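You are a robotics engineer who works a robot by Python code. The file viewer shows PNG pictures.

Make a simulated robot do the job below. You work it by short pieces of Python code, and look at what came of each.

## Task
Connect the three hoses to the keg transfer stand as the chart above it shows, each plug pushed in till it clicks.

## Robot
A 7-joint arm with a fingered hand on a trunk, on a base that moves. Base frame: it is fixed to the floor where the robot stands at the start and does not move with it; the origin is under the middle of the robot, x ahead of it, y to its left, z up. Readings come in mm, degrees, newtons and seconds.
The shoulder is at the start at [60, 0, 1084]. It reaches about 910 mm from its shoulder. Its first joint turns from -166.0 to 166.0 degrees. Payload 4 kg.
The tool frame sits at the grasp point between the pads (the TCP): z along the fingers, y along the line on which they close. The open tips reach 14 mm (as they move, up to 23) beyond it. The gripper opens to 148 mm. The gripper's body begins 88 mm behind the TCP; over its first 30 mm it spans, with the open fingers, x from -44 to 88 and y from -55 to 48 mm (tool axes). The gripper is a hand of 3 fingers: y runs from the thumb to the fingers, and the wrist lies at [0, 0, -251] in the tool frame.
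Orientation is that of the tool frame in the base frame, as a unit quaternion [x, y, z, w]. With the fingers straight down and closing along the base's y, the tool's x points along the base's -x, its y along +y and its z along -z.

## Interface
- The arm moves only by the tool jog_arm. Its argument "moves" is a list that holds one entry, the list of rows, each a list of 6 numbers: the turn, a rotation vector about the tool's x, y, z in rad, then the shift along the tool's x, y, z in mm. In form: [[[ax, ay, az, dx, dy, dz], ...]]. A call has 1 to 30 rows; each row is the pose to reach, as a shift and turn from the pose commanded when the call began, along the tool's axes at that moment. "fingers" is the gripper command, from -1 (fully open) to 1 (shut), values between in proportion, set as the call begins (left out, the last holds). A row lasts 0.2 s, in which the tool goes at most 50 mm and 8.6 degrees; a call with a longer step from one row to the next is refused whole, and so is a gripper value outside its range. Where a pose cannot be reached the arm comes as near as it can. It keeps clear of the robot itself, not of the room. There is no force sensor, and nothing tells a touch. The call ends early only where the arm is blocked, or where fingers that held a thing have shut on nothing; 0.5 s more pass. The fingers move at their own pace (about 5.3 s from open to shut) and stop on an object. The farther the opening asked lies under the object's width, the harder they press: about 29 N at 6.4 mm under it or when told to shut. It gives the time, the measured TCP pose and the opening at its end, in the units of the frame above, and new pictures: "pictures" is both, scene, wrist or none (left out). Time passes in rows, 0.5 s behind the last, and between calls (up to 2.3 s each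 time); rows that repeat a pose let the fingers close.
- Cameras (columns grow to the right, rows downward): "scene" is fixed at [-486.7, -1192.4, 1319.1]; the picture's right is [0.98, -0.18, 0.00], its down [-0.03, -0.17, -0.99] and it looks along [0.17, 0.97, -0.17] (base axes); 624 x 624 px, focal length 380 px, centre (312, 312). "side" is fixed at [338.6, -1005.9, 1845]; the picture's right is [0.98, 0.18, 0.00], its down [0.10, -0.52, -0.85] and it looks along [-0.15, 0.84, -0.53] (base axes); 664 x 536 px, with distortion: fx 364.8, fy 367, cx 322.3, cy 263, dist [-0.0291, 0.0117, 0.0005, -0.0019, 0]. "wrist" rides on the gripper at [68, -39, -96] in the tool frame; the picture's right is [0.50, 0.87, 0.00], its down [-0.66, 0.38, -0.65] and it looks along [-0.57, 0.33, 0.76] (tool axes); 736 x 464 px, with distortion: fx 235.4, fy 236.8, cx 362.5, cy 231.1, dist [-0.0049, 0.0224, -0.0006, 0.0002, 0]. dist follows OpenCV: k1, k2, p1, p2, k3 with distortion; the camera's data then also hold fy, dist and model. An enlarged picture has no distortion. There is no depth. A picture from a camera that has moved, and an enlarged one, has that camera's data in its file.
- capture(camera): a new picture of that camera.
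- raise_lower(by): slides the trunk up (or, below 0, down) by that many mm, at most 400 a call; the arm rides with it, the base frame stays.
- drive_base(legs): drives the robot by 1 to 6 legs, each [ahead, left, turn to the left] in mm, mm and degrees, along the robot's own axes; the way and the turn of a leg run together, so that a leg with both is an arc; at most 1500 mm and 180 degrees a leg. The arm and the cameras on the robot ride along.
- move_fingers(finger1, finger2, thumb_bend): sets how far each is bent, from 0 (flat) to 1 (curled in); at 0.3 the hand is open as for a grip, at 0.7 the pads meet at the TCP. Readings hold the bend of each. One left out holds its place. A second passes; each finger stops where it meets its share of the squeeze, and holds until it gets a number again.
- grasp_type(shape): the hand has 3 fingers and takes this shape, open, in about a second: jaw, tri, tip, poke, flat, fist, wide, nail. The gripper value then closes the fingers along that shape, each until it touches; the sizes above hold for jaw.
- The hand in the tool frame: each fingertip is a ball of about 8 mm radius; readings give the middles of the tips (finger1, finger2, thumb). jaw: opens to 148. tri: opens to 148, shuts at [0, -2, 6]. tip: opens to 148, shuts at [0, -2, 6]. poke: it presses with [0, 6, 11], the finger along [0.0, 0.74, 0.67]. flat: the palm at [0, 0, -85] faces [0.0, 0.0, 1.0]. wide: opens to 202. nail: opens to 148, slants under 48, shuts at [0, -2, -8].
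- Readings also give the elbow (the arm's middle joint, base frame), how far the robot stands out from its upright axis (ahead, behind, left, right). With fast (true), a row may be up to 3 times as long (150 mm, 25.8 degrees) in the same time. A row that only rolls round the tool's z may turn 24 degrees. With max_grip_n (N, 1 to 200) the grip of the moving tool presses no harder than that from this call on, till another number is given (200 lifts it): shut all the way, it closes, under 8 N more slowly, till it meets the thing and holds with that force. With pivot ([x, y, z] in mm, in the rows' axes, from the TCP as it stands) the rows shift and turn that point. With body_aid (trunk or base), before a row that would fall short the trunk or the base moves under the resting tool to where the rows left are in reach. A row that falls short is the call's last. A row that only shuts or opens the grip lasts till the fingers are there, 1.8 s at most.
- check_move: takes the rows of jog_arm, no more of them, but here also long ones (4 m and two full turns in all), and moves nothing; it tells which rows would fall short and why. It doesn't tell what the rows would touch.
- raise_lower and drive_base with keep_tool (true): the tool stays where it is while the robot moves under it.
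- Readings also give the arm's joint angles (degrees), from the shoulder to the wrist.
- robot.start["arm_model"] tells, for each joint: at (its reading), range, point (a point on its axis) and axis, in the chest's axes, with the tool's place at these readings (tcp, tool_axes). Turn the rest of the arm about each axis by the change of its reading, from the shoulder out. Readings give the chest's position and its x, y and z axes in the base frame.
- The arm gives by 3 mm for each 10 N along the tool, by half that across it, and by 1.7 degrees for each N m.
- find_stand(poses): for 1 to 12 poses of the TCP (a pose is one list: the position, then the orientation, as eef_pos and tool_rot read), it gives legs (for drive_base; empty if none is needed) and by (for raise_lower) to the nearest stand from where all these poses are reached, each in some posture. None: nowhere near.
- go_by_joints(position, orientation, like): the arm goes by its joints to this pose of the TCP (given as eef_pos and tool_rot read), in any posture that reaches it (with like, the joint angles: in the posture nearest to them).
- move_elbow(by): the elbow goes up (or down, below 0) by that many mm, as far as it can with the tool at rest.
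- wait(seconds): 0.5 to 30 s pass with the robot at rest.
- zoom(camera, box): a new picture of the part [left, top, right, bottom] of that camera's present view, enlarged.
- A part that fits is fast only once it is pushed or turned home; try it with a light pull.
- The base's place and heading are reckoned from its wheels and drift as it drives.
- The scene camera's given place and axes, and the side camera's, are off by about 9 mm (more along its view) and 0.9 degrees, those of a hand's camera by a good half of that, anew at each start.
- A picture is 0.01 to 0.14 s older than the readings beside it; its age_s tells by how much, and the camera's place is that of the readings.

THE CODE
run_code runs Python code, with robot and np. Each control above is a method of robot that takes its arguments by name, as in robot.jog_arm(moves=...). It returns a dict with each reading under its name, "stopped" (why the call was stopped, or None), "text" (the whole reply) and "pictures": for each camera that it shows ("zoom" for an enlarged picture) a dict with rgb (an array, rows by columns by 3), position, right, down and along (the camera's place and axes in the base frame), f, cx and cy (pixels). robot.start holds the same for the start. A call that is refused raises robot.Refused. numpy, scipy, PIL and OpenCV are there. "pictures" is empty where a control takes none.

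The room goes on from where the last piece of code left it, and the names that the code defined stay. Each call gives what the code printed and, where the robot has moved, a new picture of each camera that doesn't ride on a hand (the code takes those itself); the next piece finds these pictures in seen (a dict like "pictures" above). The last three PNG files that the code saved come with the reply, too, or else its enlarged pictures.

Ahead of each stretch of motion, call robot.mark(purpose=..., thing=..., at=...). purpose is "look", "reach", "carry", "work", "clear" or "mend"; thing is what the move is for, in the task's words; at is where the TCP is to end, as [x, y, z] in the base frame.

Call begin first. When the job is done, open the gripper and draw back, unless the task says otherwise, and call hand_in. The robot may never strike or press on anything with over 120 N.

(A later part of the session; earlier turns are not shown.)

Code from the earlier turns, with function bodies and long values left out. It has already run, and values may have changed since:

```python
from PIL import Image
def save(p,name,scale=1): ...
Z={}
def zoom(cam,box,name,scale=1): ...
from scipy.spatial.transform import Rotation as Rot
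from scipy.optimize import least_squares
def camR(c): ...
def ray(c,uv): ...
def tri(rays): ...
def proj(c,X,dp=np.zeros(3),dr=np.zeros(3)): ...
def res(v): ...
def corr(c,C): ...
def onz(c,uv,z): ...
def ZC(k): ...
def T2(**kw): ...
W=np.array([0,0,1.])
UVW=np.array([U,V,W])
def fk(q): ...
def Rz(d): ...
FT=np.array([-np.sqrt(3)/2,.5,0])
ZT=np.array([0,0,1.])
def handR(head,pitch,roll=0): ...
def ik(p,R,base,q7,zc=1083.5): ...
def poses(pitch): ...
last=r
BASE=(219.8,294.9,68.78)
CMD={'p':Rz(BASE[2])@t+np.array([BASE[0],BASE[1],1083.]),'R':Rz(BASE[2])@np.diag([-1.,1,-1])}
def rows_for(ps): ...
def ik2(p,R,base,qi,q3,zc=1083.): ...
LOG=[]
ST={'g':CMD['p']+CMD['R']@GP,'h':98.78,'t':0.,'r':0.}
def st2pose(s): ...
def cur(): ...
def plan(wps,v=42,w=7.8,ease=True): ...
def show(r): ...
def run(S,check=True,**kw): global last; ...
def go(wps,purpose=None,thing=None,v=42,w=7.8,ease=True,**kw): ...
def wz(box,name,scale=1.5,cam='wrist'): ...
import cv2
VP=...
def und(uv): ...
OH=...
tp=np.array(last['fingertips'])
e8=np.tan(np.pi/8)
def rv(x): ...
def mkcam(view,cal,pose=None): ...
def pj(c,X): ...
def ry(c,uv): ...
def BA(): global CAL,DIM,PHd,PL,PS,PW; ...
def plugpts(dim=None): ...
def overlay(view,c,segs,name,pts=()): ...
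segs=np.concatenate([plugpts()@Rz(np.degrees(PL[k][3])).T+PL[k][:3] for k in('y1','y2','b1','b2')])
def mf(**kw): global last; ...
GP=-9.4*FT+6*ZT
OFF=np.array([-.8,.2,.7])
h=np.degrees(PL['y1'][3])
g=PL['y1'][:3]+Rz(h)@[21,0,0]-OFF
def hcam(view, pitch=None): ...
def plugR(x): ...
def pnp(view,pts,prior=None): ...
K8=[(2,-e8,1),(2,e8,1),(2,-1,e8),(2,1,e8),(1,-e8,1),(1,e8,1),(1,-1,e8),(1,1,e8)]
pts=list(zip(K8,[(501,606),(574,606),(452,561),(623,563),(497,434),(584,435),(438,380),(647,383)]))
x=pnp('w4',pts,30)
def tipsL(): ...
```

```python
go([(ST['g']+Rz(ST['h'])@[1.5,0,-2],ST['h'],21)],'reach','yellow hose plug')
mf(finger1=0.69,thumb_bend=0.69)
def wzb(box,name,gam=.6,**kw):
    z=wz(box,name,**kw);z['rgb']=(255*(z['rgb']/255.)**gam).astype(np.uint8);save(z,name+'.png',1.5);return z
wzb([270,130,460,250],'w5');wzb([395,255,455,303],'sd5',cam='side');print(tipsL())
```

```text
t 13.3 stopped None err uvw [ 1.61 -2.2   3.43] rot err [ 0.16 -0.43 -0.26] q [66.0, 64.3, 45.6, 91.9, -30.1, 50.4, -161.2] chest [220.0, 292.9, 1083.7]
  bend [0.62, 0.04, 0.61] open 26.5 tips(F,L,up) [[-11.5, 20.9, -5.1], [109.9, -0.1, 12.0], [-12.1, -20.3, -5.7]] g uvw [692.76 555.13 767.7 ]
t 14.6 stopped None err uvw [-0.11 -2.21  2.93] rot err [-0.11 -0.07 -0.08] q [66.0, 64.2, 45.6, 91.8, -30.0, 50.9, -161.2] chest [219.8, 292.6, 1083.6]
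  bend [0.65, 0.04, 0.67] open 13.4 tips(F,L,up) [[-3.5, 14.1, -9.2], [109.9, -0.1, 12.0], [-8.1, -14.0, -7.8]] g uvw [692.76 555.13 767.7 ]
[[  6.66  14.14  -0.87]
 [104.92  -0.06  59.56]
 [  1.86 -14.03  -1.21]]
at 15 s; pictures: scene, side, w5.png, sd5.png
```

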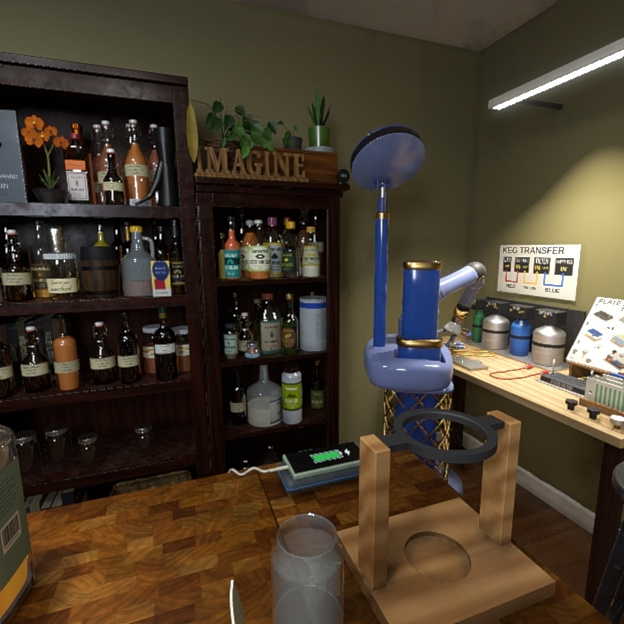

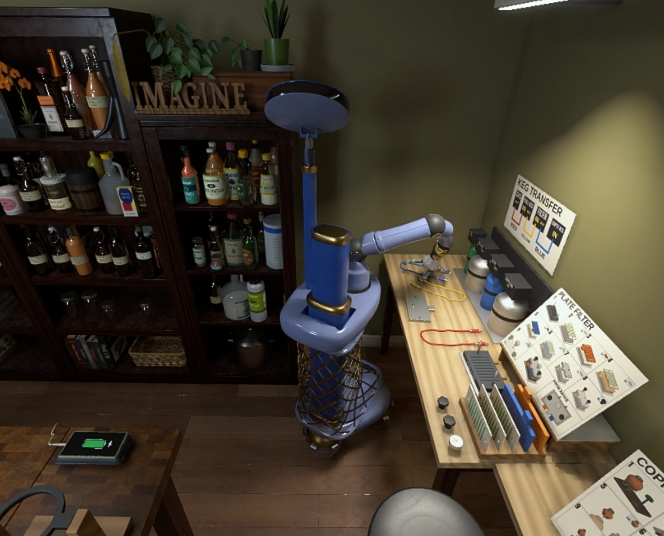

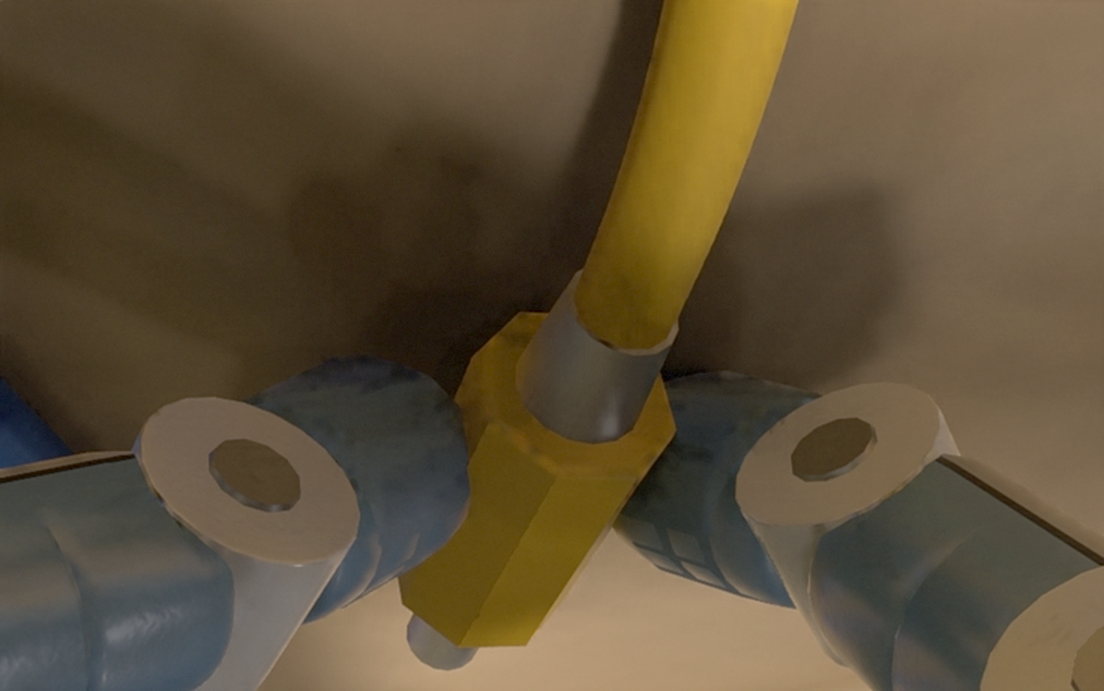

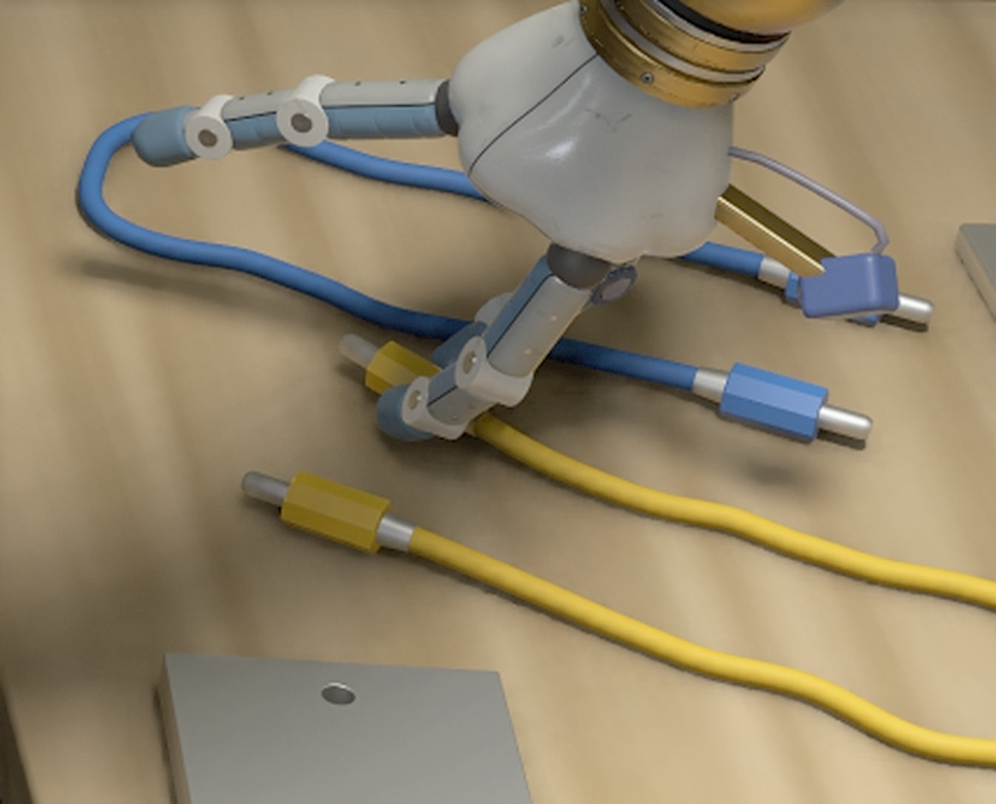

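```python
pts=[(K8[0],(460,646)),(K8[1],(526,645)),(K8[2],(403,604)),(K8[4],(556,477)),(K8[5],(640,477)),(K8[6],(488,426)),(K8[7],(677,428)),((1,-e8,-1),(522,311))]
x=pnp('w5',pts)
overlay('w5',hcam('w5'),(plugpts()-[21,0,0])@plugR(x).T+x[:3],'o.png',[(t,8) for t in tipsL()])
d=PW['gas']-PW['ekin'];HP=np.degrees(np.arctan2(d[1],d[0]))-90;print(HP)
PH=np.radians(HP);U=np.array([np.cos(PH),np.sin(PH),0]);V=np.array([-np.sin(PH),np.cos(PH),0]);UVW=np.array([U,V,W])
for k in PW: print(k,UVW@PW[k])
for n,kw in dict(backtop=dict(sd_ports=(480,67),sc_ports=(194,62)),boxback=dict(sd_ports=(697,469),sc_ports=(667,158))).items():
    print(n,UVW@tri([ry(mkcam(k,CAL),v) for k,v in kw.items()])[0])
```

```text
plug x,y,z,yaw,noseup,roll [  5.4    0.25  -0.1  -17.46   2.6  -10.91] rms 1.34
9.046018519731916
gas [919.41 622.64 984.34]
fkin [919.67 523.44 984.29]
fkout [920.07 464.11 984.29]
fin [919.46 364.19 984.32]
fout [919.38 304.38 984.34]
ekin [919.41 174.79 984.28]
h1 [616.22 396.62 774.89]
h2 [603.26 241.58 775.03]
pc1 [568.06 416.28 774.75]
pc2 [667.55 408.92 773.88]
pc3 [651.36 221.96 773.65]
base1 [885.83 670.4  769.99]
base2 [884.77  86.78 769.91]
rod [779.15   3.28 858.52]
fb1 [ 920.97  279.5  1025.18]
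eb1 [ 921.91  122.06 1024.  ]
backtop [1050.41  672.22 1027.38]
boxback [ 987.54  280.05 1025.7 ]
at 15 s; pictures: o.png
```

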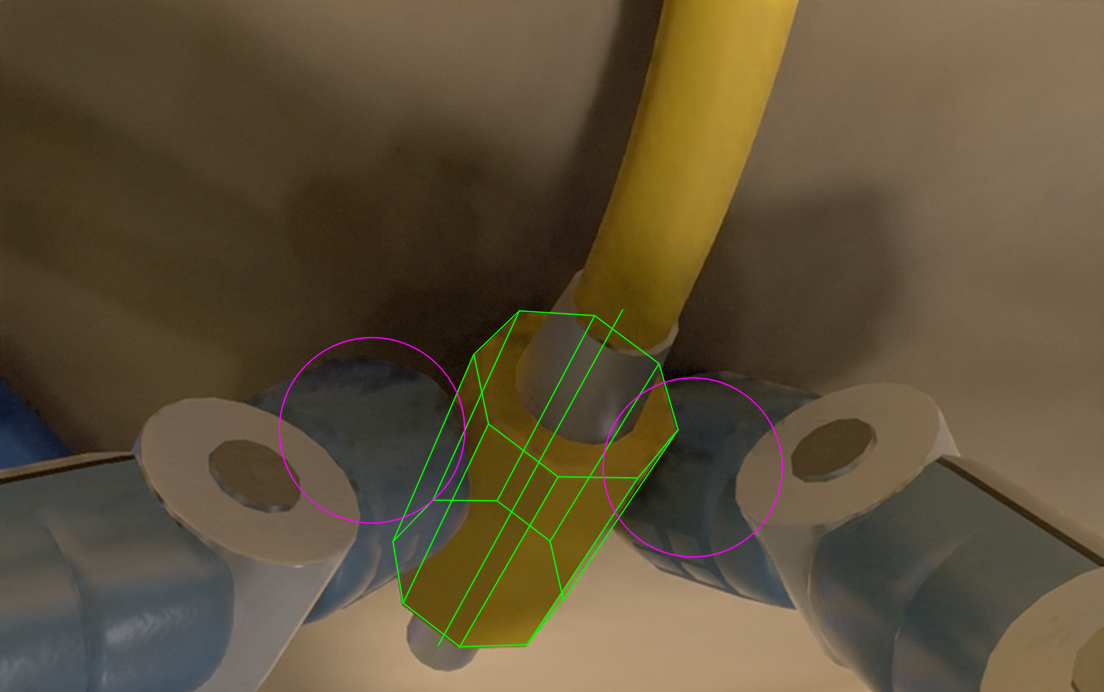

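```python
def S_(u,v,z): return UVW.T@np.array([u,v,z],float)
g=UVW@ST['g'];print(g)
go([(S_(g[0],g[1],830),153,21),(S_(715,525,900),125,21)],'carry','yellow hose plug',v=32)
wzb([270,130,460,250],'w6');wzb([385,215,525,328],'sd6',cam='side',gam=.8);print(tipsL())
```

```text
[685.4 564.2 767.7]
t 16.7 stopped None err uvw [ 0.46 -2.42 -0.37] rot err [-0.21 -0.09 -0.05] q [77.7, 45.3, 49.8, 99.1, -15.8, 50.4, -143.2] chest [220.2, 293.2, 1083.6]
  bend [0.59, 0.04, 0.69] open 13.3 tips(F,L,up) [[-11.0, 20.4, -13.6], [109.9, -0.1, 12.0], [-1.7, -3.1, -1.6]] g uvw [715. 525. 900.]
[[  1.27  20.42  -7.65]
 [104.92  -0.06  59.56]
 [  5.65  -3.08   6.88]]
at 17 s; pictures: scene, side, w6.png, sd6.png
```

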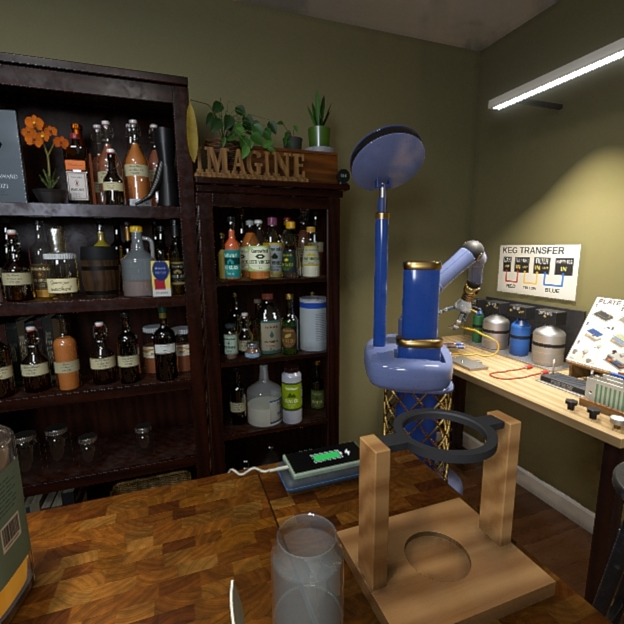

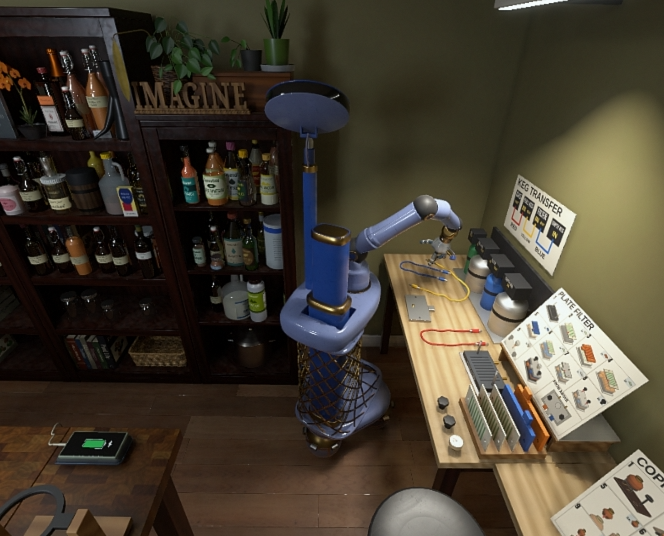

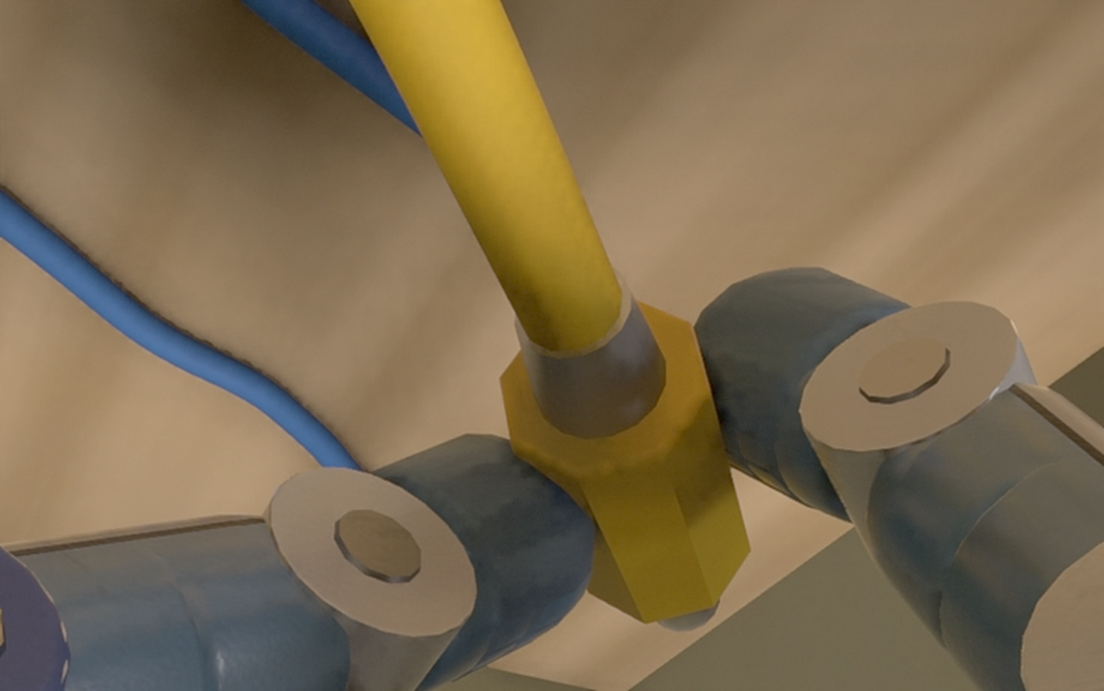

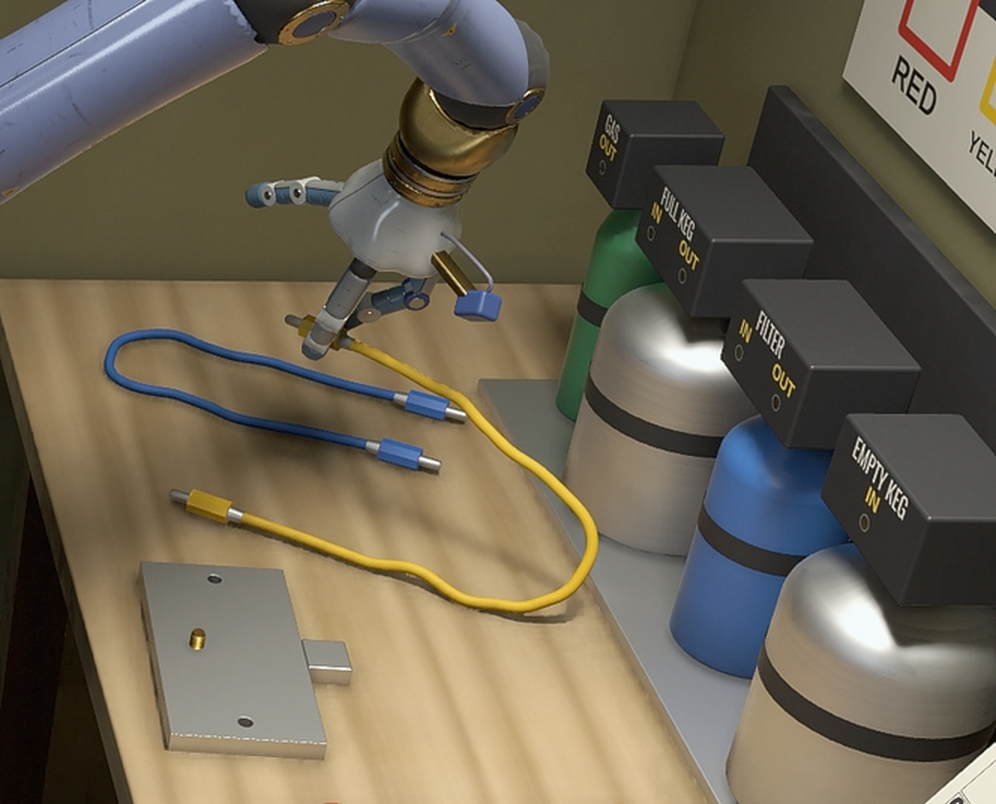

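```python
pts=list(zip(K8,[(643,622),(714,605),(588,590),(750,550),(582,483),(667,468),(512,447),(711,402)]))+[((1,-1,-e8),(501,378)),((1,1,-e8),(694,326))]
x=pnp('w6',pts)
overlay('w6',hcam('w6'),(plugpts()-[21,0,0])@plugR(x).T+x[:3],'o.png',[(t,8) for t in tipsL()])
print((tipsL()-x[:3])@plugR(x))
wzb([440,285,510,355],'sc6',cam='scene',gam=.8)
```

```text
plug x,y,z,yaw,noseup,roll [ 5.04  8.3  -1.53 14.5  -4.58 -7.57] rms 1.93
[[ -0.13  13.38  -4.43]
 [ 89.43 -41.82  63.49]
 [ -2.93 -12.15   6.66]]
at 17 s; pictures: o.png, sc6.png
```

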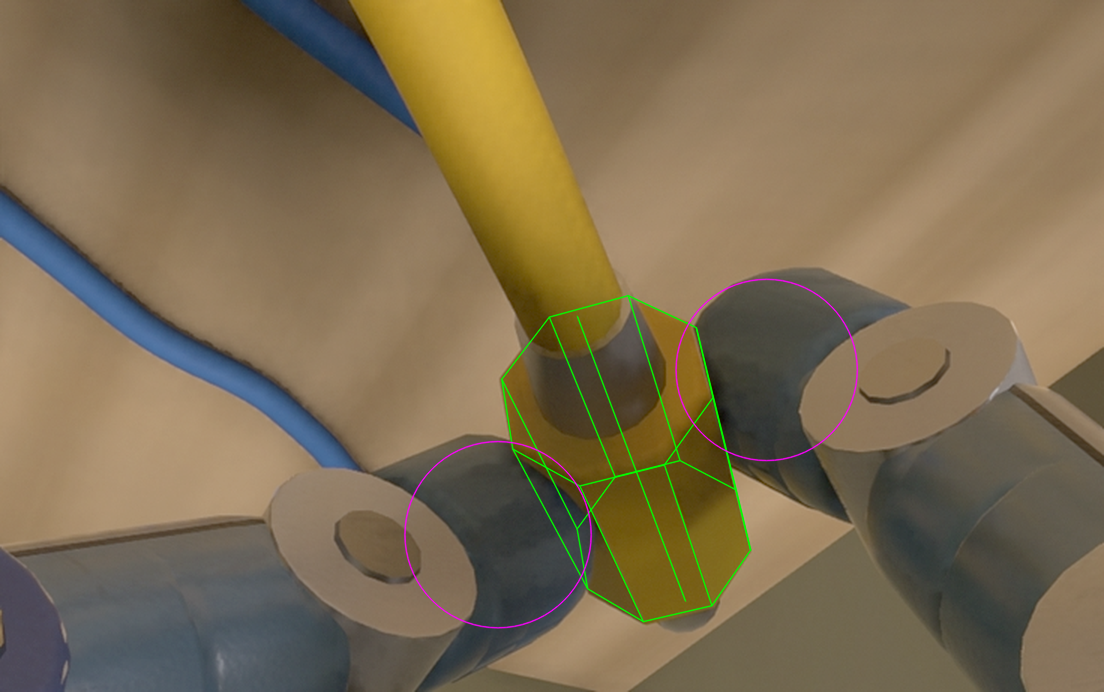

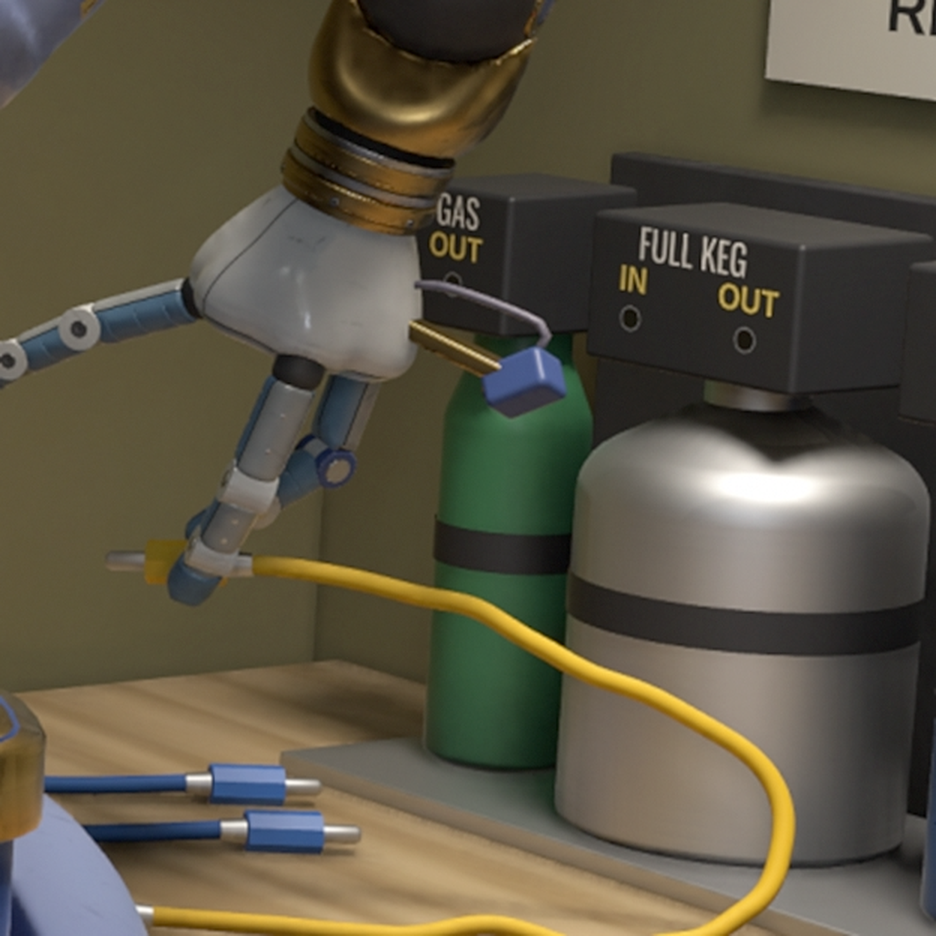

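```python
def aim(x,tip,pitch0,roll=0):
    # hand state that puts the held plug (pose x measured at pitch0) along U with its tip at 'tip'
    R0=handR(0,pitch0);at=R0.T@plugR(x)[:,0];tt=R0.T@(x[:3]+plugR(x)@[DIM[2]-21,0,0])
    s=least_squares(lambda y:handR(y[0],y[1],roll)@at-U,[HP,pitch0]);R=handR(*s.x,roll)
    return (tip-R@tt,s.x[0],s.x[1],roll)
T=aim(x,PW['fin']-35*U+[0,0,1],21);print(UVW@T[0],T[1:])
go([(S_(740,480,985),90,22),(S_(780,385,1000),25,24),T],'carry','yellow hose plug to FILTER IN',w=7.5)
wzb([270,140,480,272],'w7');wzb([395,215,535,328],'sd7',cam='side',gam=.8);wzb([440,280,545,385],'sc7',cam='scene',gam=.8);print(tipsL())
```

```text
[842.35 357.44 986.43] (np.float64(-5.40844663872808), np.float64(25.72676221524558), 0)
t 21.0 stopped None err uvw [-1.18 -0.3   0.59] rot err [-0.15 -0.12  0.15] q [52.8, 23.8, 3.2, 101.1, -21.5, 33.1, -20.4] chest [220.1, 293.2, 1083.6]
  bend [0.59, 0.04, 0.69] open 13.2 tips(F,L,up) [[-12.5, 20.8, -12.4], [109.9, -0.1, 12.0], [-1.7, -3.1, -1.6]] g uvw [842.35 357.44 986.43]
[[ 0.02 20.82 -7.09]
 [99.66 -0.06 68.  ]
 [ 5.06 -3.08  7.32]]
at 21 s; pictures: scene, side, w7.png, sd7.png, sc7.png
```

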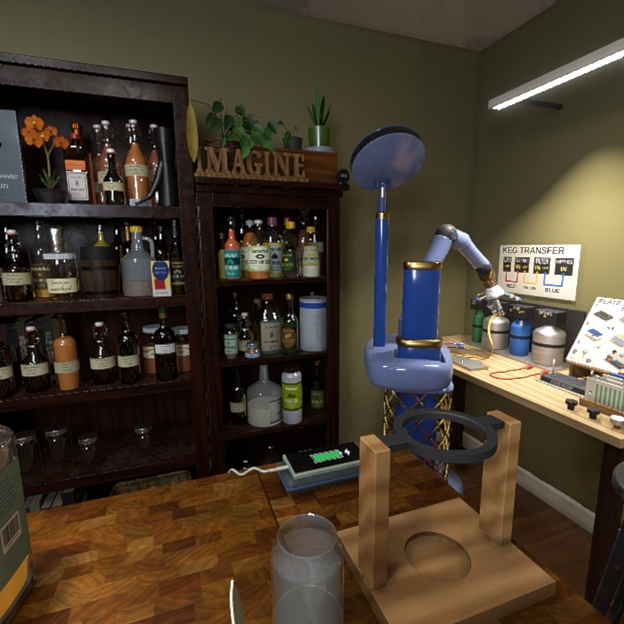

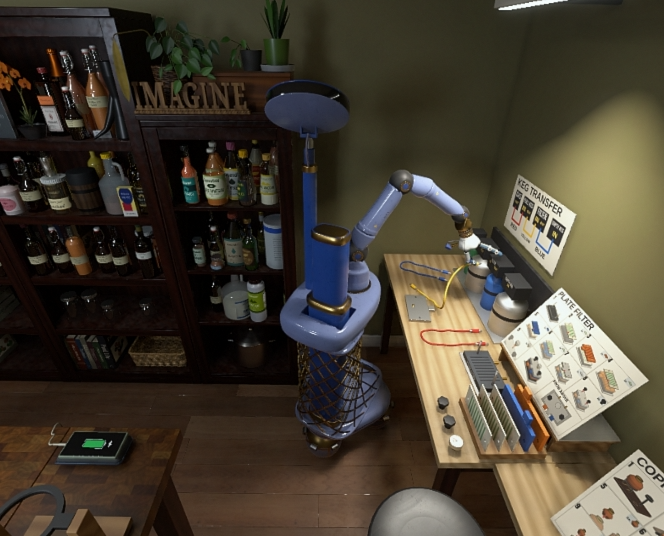

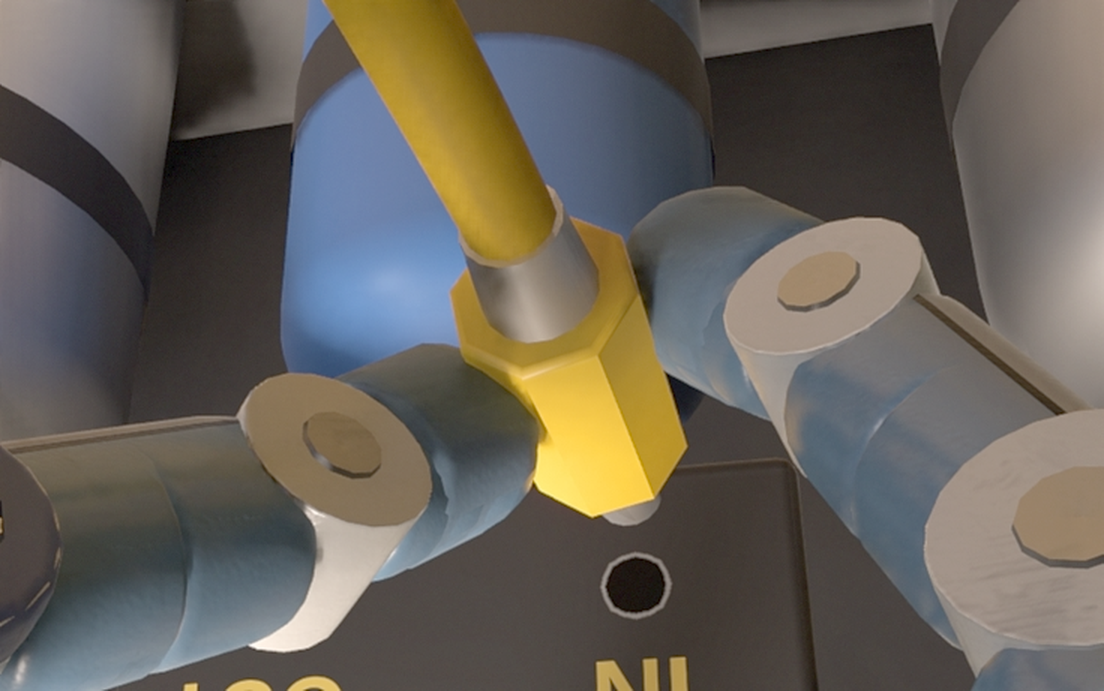

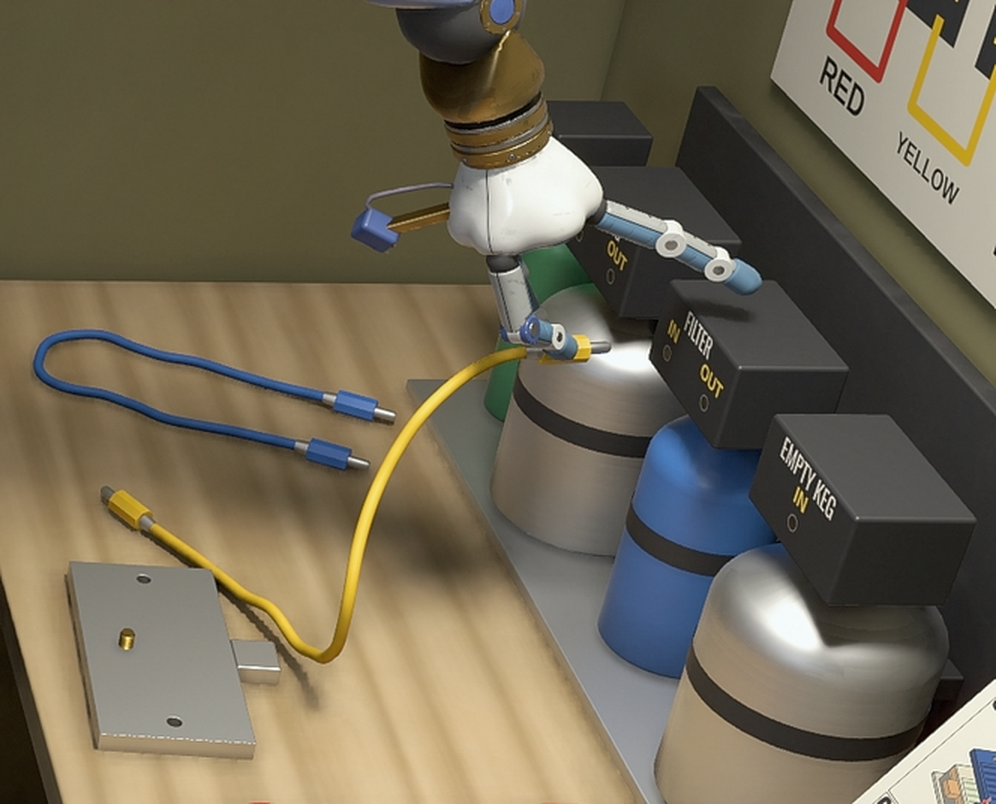

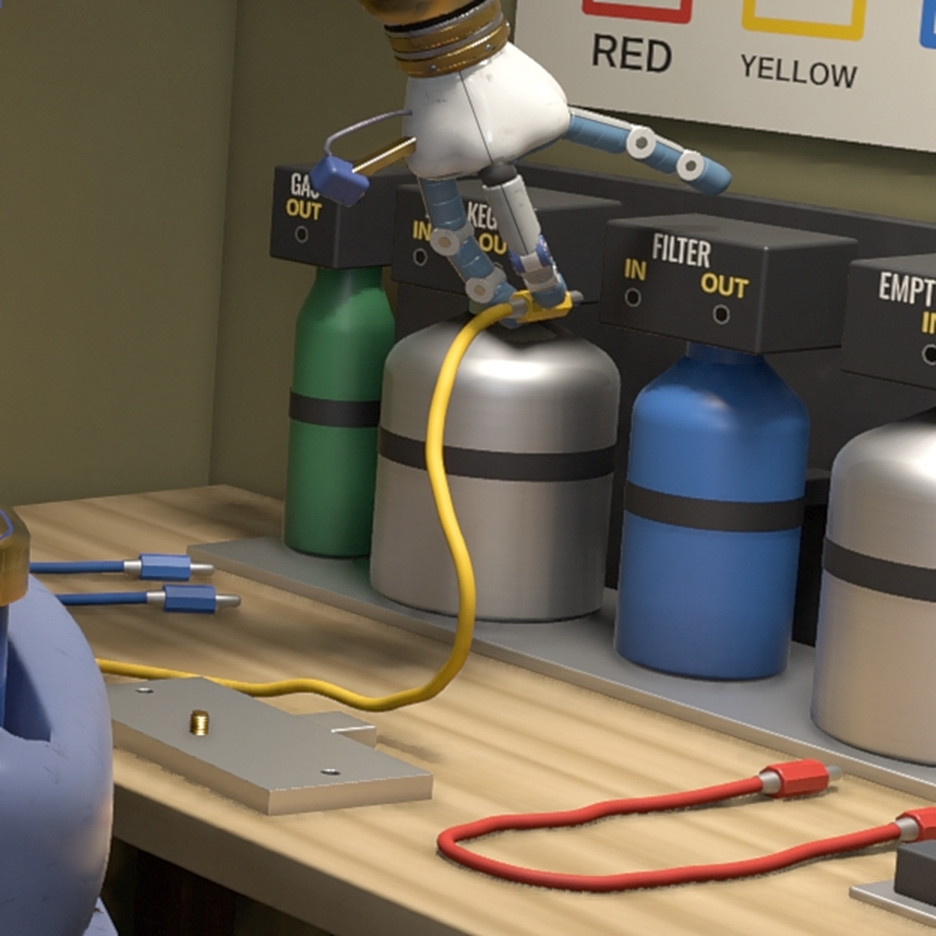

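```python
def boxat(cam,X,wpx):
    z=seen[cam];Z['tmp']=z;j=0 if cam=='scene' else 1;R=camR(z);c={'f':z['f'],'fy':z.get('fy',z['f']),'cx':z['cx'],'cy':z['cy'],'p':np.array(z['position'])+R@CAL[j,:3],'R':R@rv(CAL[j,3:])}
    u,v=pj(c,X)/1.5;hh=wpx*(1 if cam=='scene' else 536/664);return [u-wpx/2,v-hh/2,u+wpx/2,v+hh/2]
wzb(boxat('side',PW['fin']-40*U,40),'sd8',cam='side',gam=.7);wzb(boxat('scene',PW['fin']-40*U,40),'sc8',cam='scene',gam=.7)
wzb([315,168,465,262],'w8',gam=.9)
```

```text
at 21 s; pictures: sd8.png, sc8.png, w8.png
```

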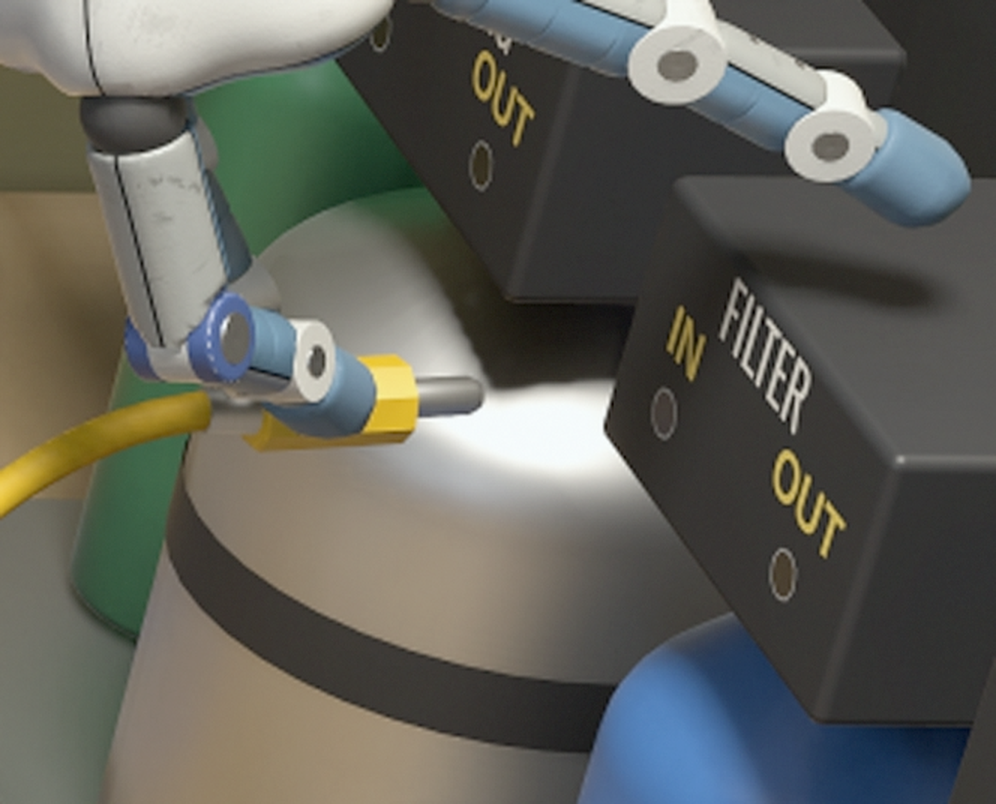

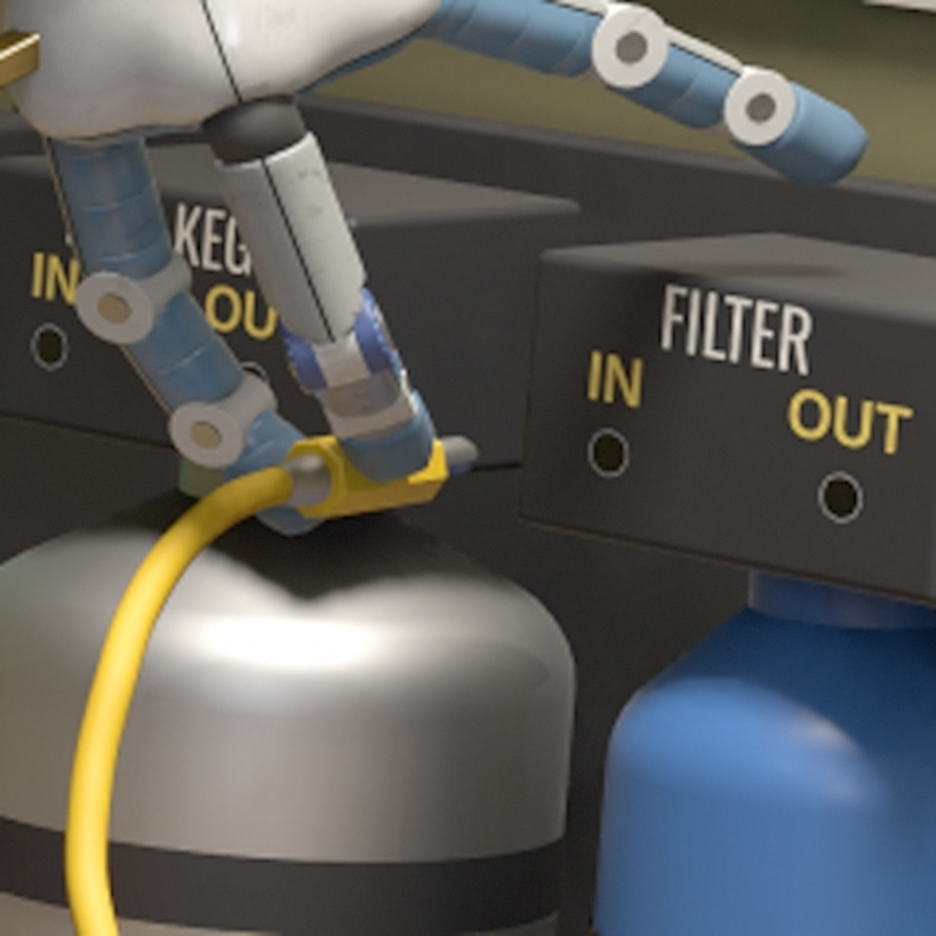

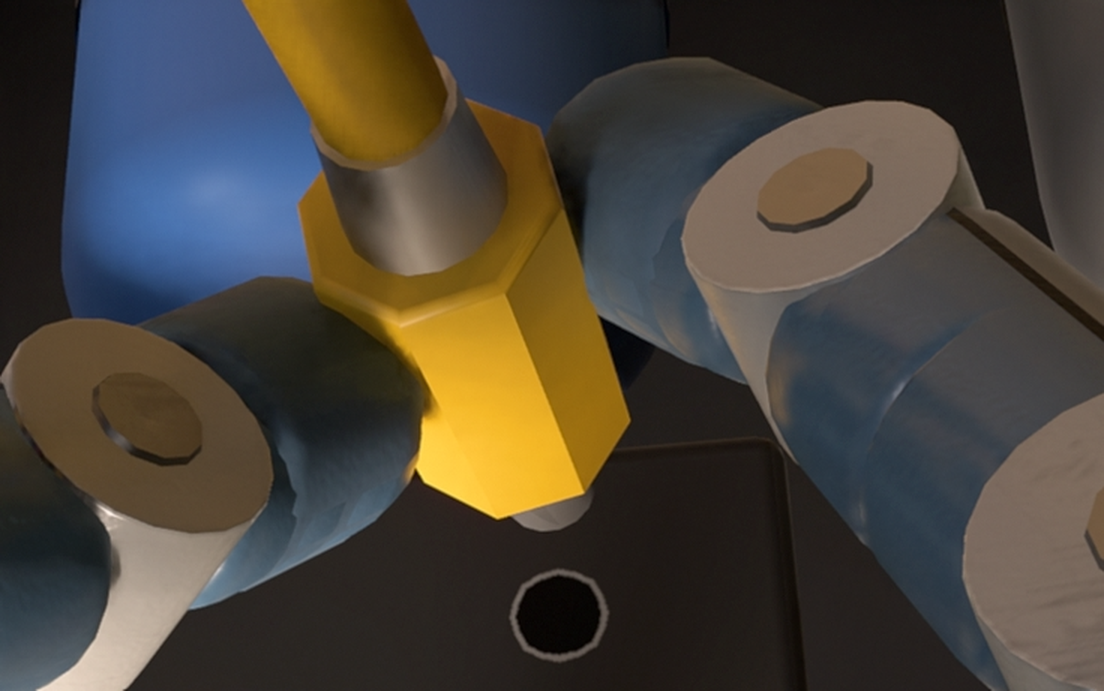

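```python
def fitport(port,wv,pts,puv,ext,ov=True):
    # ext: list of (view, port uv, [(station mm, uv),...]); returns plug and port in the level grip frame
    c=hcam(wv);M=np.array([[[0,*DIM[:3]][s_]-21,l*DIM[3],u_*DIM[3]] for (s_,l,u_),_ in pts]);uv=np.array([p for _,p in pts],float)
    Rh=Rz(ST['h']);p0=Rh.T@(PW[port]-ST['g'])
    def f(y):
        x=y[:6];pp=y[6:9];Rw=Rh@rv(np.radians(y[9:12]))
        r=list((pj(c,M@plugR(x).T+x[:3])-uv).ravel()/3)+list((pj(c,pp)-puv)/1.5)+list((pp-p0)/2)+list(y[9:12]/.4)
        for v,pu,L in ext:
            cc=mkcam(v,CAL);o=pj(cc,PW[port])-pu
            for s_,q in L: r+=list((pj(cc,PW[port]+Rw@(x[:3]+plugR(x)@[s_-21,0,0]-pp))-o-q)/([3,1.2] if v[:2]=='sd' else [3,2]))
        return np.array(r)
    s=least_squares(f,np.r_[np.zeros(6),p0,0,0,0]);x=s.x[:6];pp=s.x[6:9]
    tip=UVW@Rh@(x[:3]+plugR(x)@[DIM[2]-21,0,0]-pp);off=ST['g']+Rh@pp-PW[port]
    print('plug',x,'cost',round(s.cost,1),'rot',s.x[9:]);print('tip-port uvw',tip,'yaw err',round(x[3]+ST['h']-HP,1),'port offset uvw',UVW@off)
    if ov: print(s.fun)
    return x,PW[port]+off
K10=K8+[(1,-1,-e8),(1,1,-e8)]
pts=list(zip(K10,[(498,519),(584,492),(421,481),(630,421),(400,326),(506,293),(316,293),(564,208),(299,205),(539,127)]))
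pnp('w8',pts)
x,pp=fitport('fin','w8',pts,(559.5,615),[('sd8',(664,413),[(56,(485,394)),(40,(416,397.5)),(0,(208,410))]),('sc8',(609,452.5),[(52,(461,454))])])
```

```text
plug x,y,z,yaw,noseup,roll [  5.51   8.26  -1.65  16.69   2.88 -11.8 ] rms 1.53
plug [  5.66   8.28  -1.7   16.78   3.2  -11.8 ] cost 9.0 rot [-0.04  0.3  -0.07]
tip-port uvw [-34.22   3.96   1.47] yaw err 2.3 port offset uvw [-0.38 -2.68  0.9 ]
[-0.17  0.11 -0.13  0.63  1.36  0.79 -0.32  0.33  0.41  0.35  0.12  0.24 -0.2  -1.48 -0.22  0.12 -0.25  0.26 -0.24 -0.32 -0.08 -0.63  0.15 -1.35  0.45 -0.1
  0.75 -0.17  0.95  0.12 -2.46  0.87  0.82 -0.36 -0.21  0.46]
at 21 s; pictures: none, as the robot has not moved
```

```python
t0=ST['t'];T=aim(x,pp-4*U,t0);print(T)
go([aim(x,pp-18*U,t0),T],'carry','yellow hose plug to FILTER IN',v=14)
def look3(port,n,du=25):
    wzb(boxat('side',PW[port]-du*U,34),'sd'+n,cam='side',gam=.7);wzb(boxat('scene',PW[port]-du*U,34),'sc'+n,cam='scene',gam=.7)
    wzb([305,165,465,265],'w'+n,gam=.8)
look3('fin','9')
```

```text
(array([805.64, 487.91, 987.24]), np.float64(-7.709823234121125), np.float64(22.38031998068299), 0)
t 22.4 stopped None err uvw [-0.6  -2.59  0.53] rot err [-0.04 -0.04 -0.24] q [54.6, 30.0, 4.4, 89.8, -17.8, 41.1, -23.0] chest [220.1, 293.3, 1083.6]
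  bend [0.59, 0.04, 0.69] open 13.2 tips(F,L,up) [[-12.5, 20.8, -12.4], [109.9, -0.1, 12.0], [-1.7, -3.1, -1.6]] g uvw [872.33 355.18 987.24]
at 22 s; pictures: scene, side, sd9.png, sc9.png, w9.png
```

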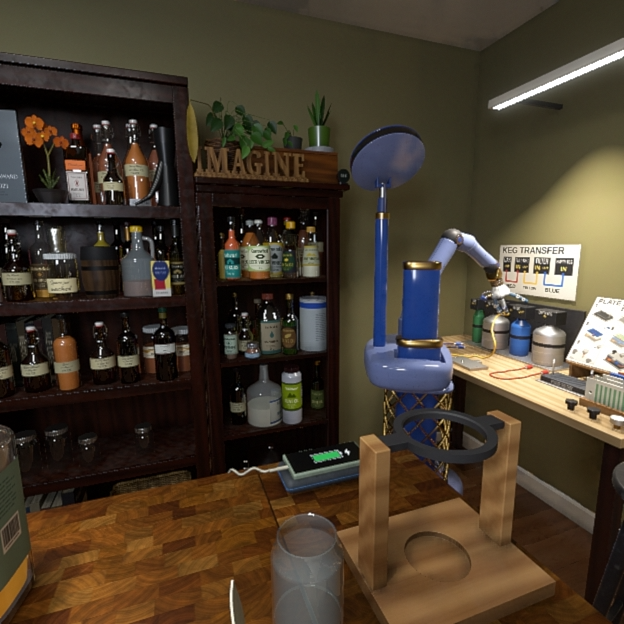

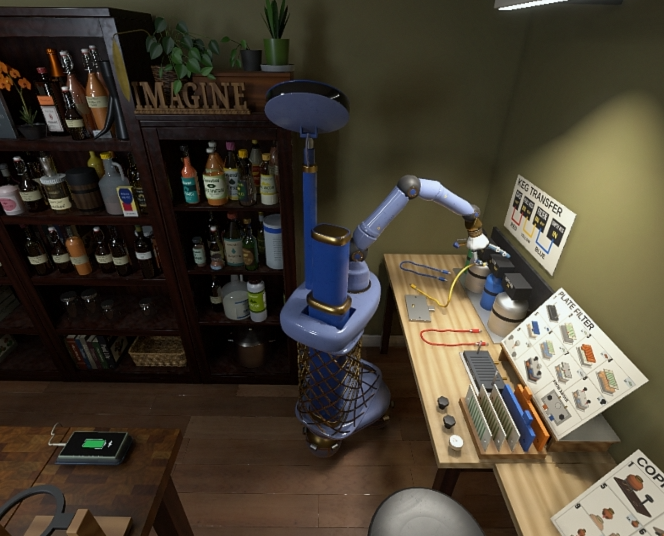

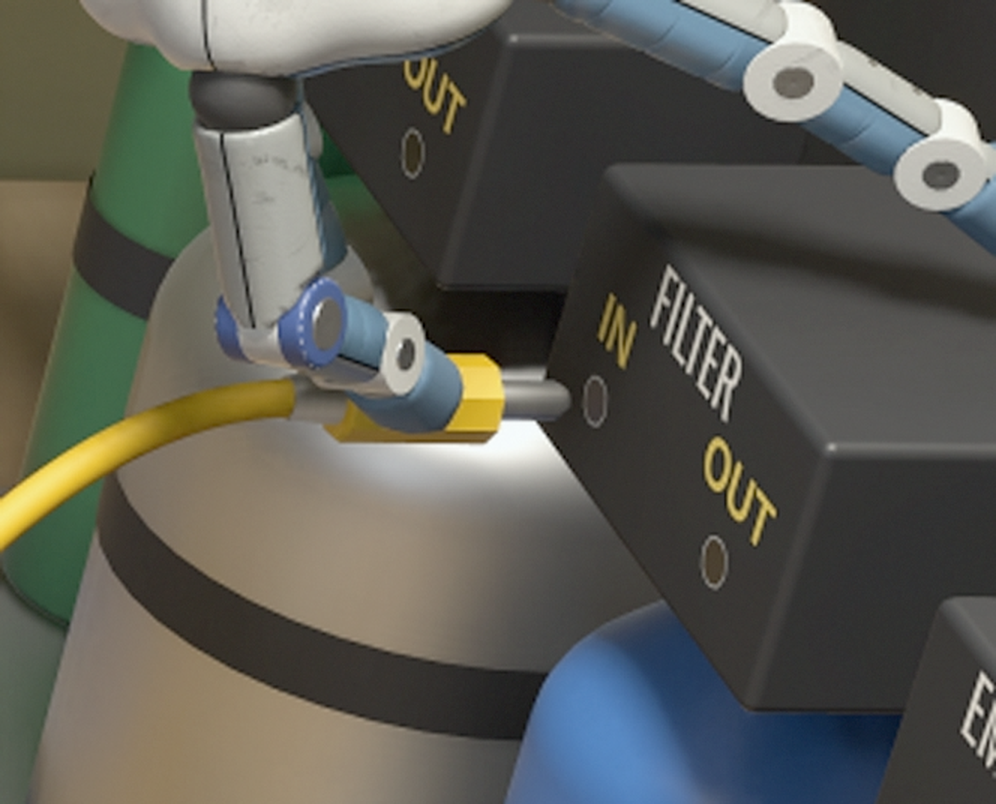

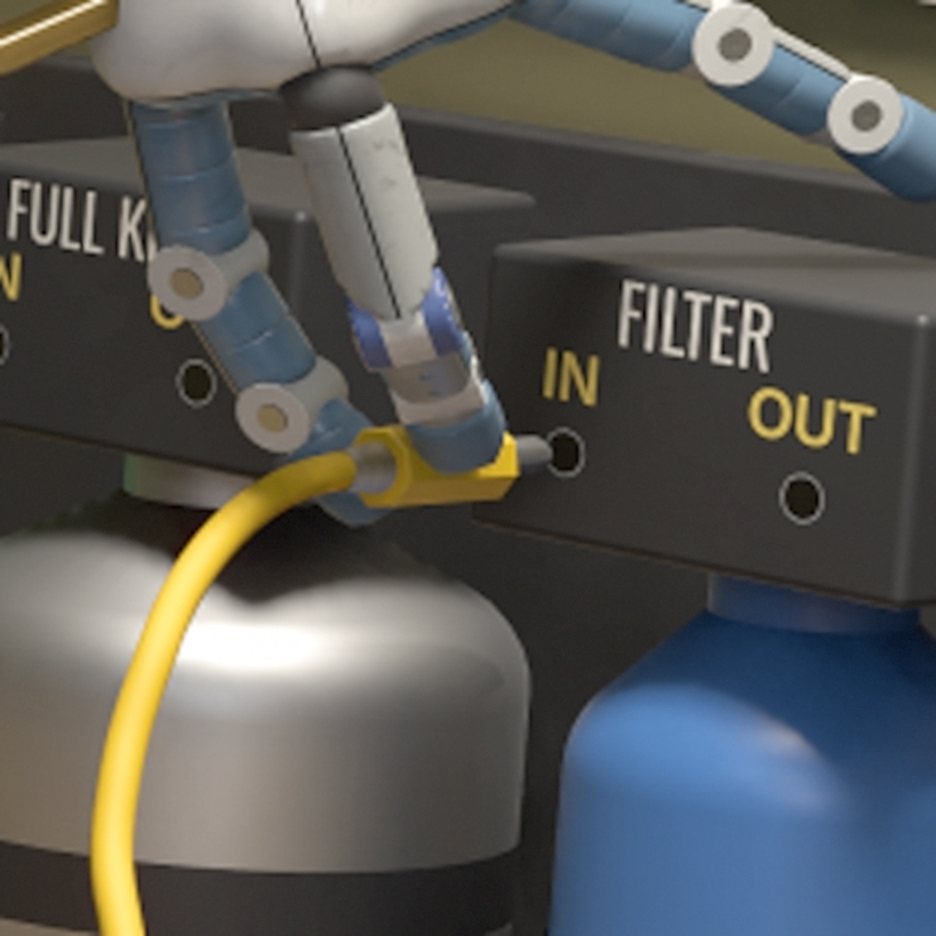

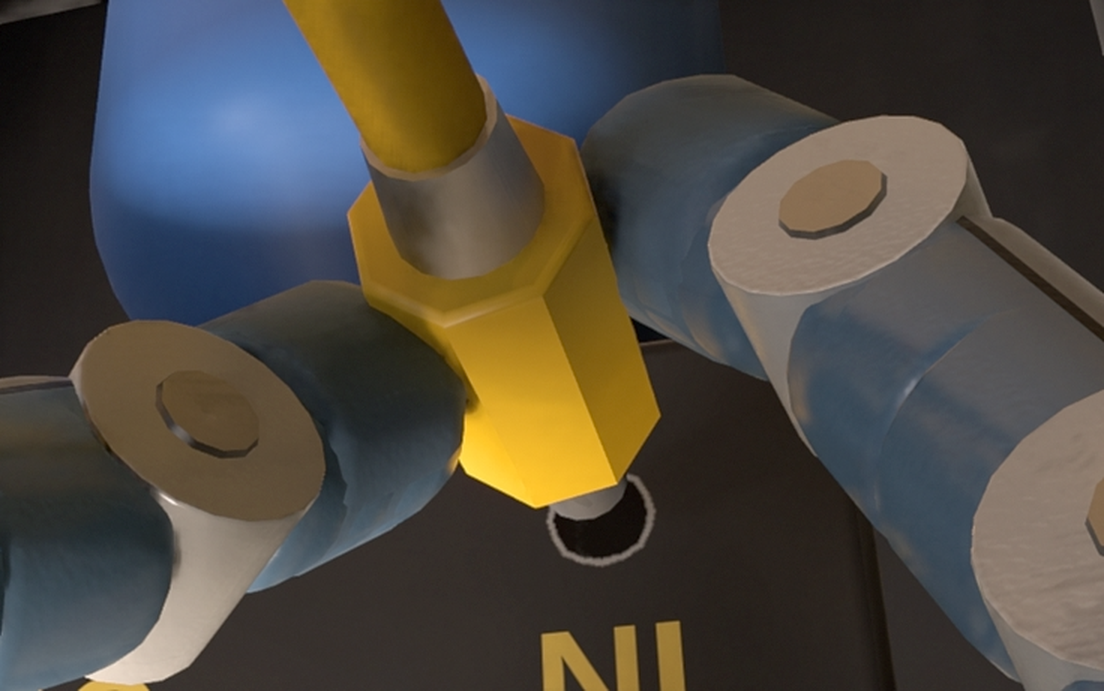

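```python
pts=list(zip(K10,[(537,508),(618,483),(465,473),(661,415),(444,327),(544,296),(365,296),(598,216),(348,214),(575,139)]))
x,pp=fitport('fin','w9',pts,(601,516),[('sd9',(595,401),[(56,(571,399)),(40,(502,399)),(0,(294,398))]),('sc9',(564,452),[(52,(535,453))])])
t0=ST['t']
e=UVW@(aim(x,pp-4*U,t0)[0]-ST['g']);print(e)
assert np.abs(e[1:]).max()<2
go([aim(x,pp-1*U,t0),aim(x,pp+19*U,t0)],'work','push yellow plug into FILTER IN',v=5)
look3('fin','10',10);print(tipsL())
```

```text
plug [  5.06   8.26  -1.68  17.01   0.21 -10.94] cost 12.4 rot [-0.11  0.34 -0.03]
tip-port uvw [-4.6  -0.16  0.13] yaw err 0.2 port offset uvw [-0.26 -2.25  1.24]
[ 0.08  0.66  0.1   0.92  1.36  1.13 -0.02  0.99  0.33  0.33 -0.02  0.08 -0.26 -1.28 -0.17 -0.07  0.02  0.16 -0.4  -0.14 -0.44 -1.54  0.2  -1.11  0.62 -0.27
  0.86 -0.07  0.44  1.27 -3.08  0.69 -0.07  0.09 -0.46  0.52]
[0.58 0.34 0.01]
t 24.0 stopped None err uvw [-1.92 -2.19  1.04] rot err [-0.07  0.1   0.11] q [55.0, 33.8, 4.8, 83.2, -17.1, 44.3, -24.5] chest [219.5, 293.1, 1083.6]
  bend [0.59, 0.04, 0.68] open 13.3 tips(F,L,up) [[-17.3, 18.3, -14.1], [109.9, -0.1, 12.0], [-2.0, -3.5, -1.3]] g uvw [895.91 355.52 987.26]
[[ -4.23  18.29 -10.47]
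 [103.69  -0.06  61.67]
 [  5.08  -3.46   7.14]]
at 24 s; pictures: scene, side, sd10.png, sc10.png, w10.png
```

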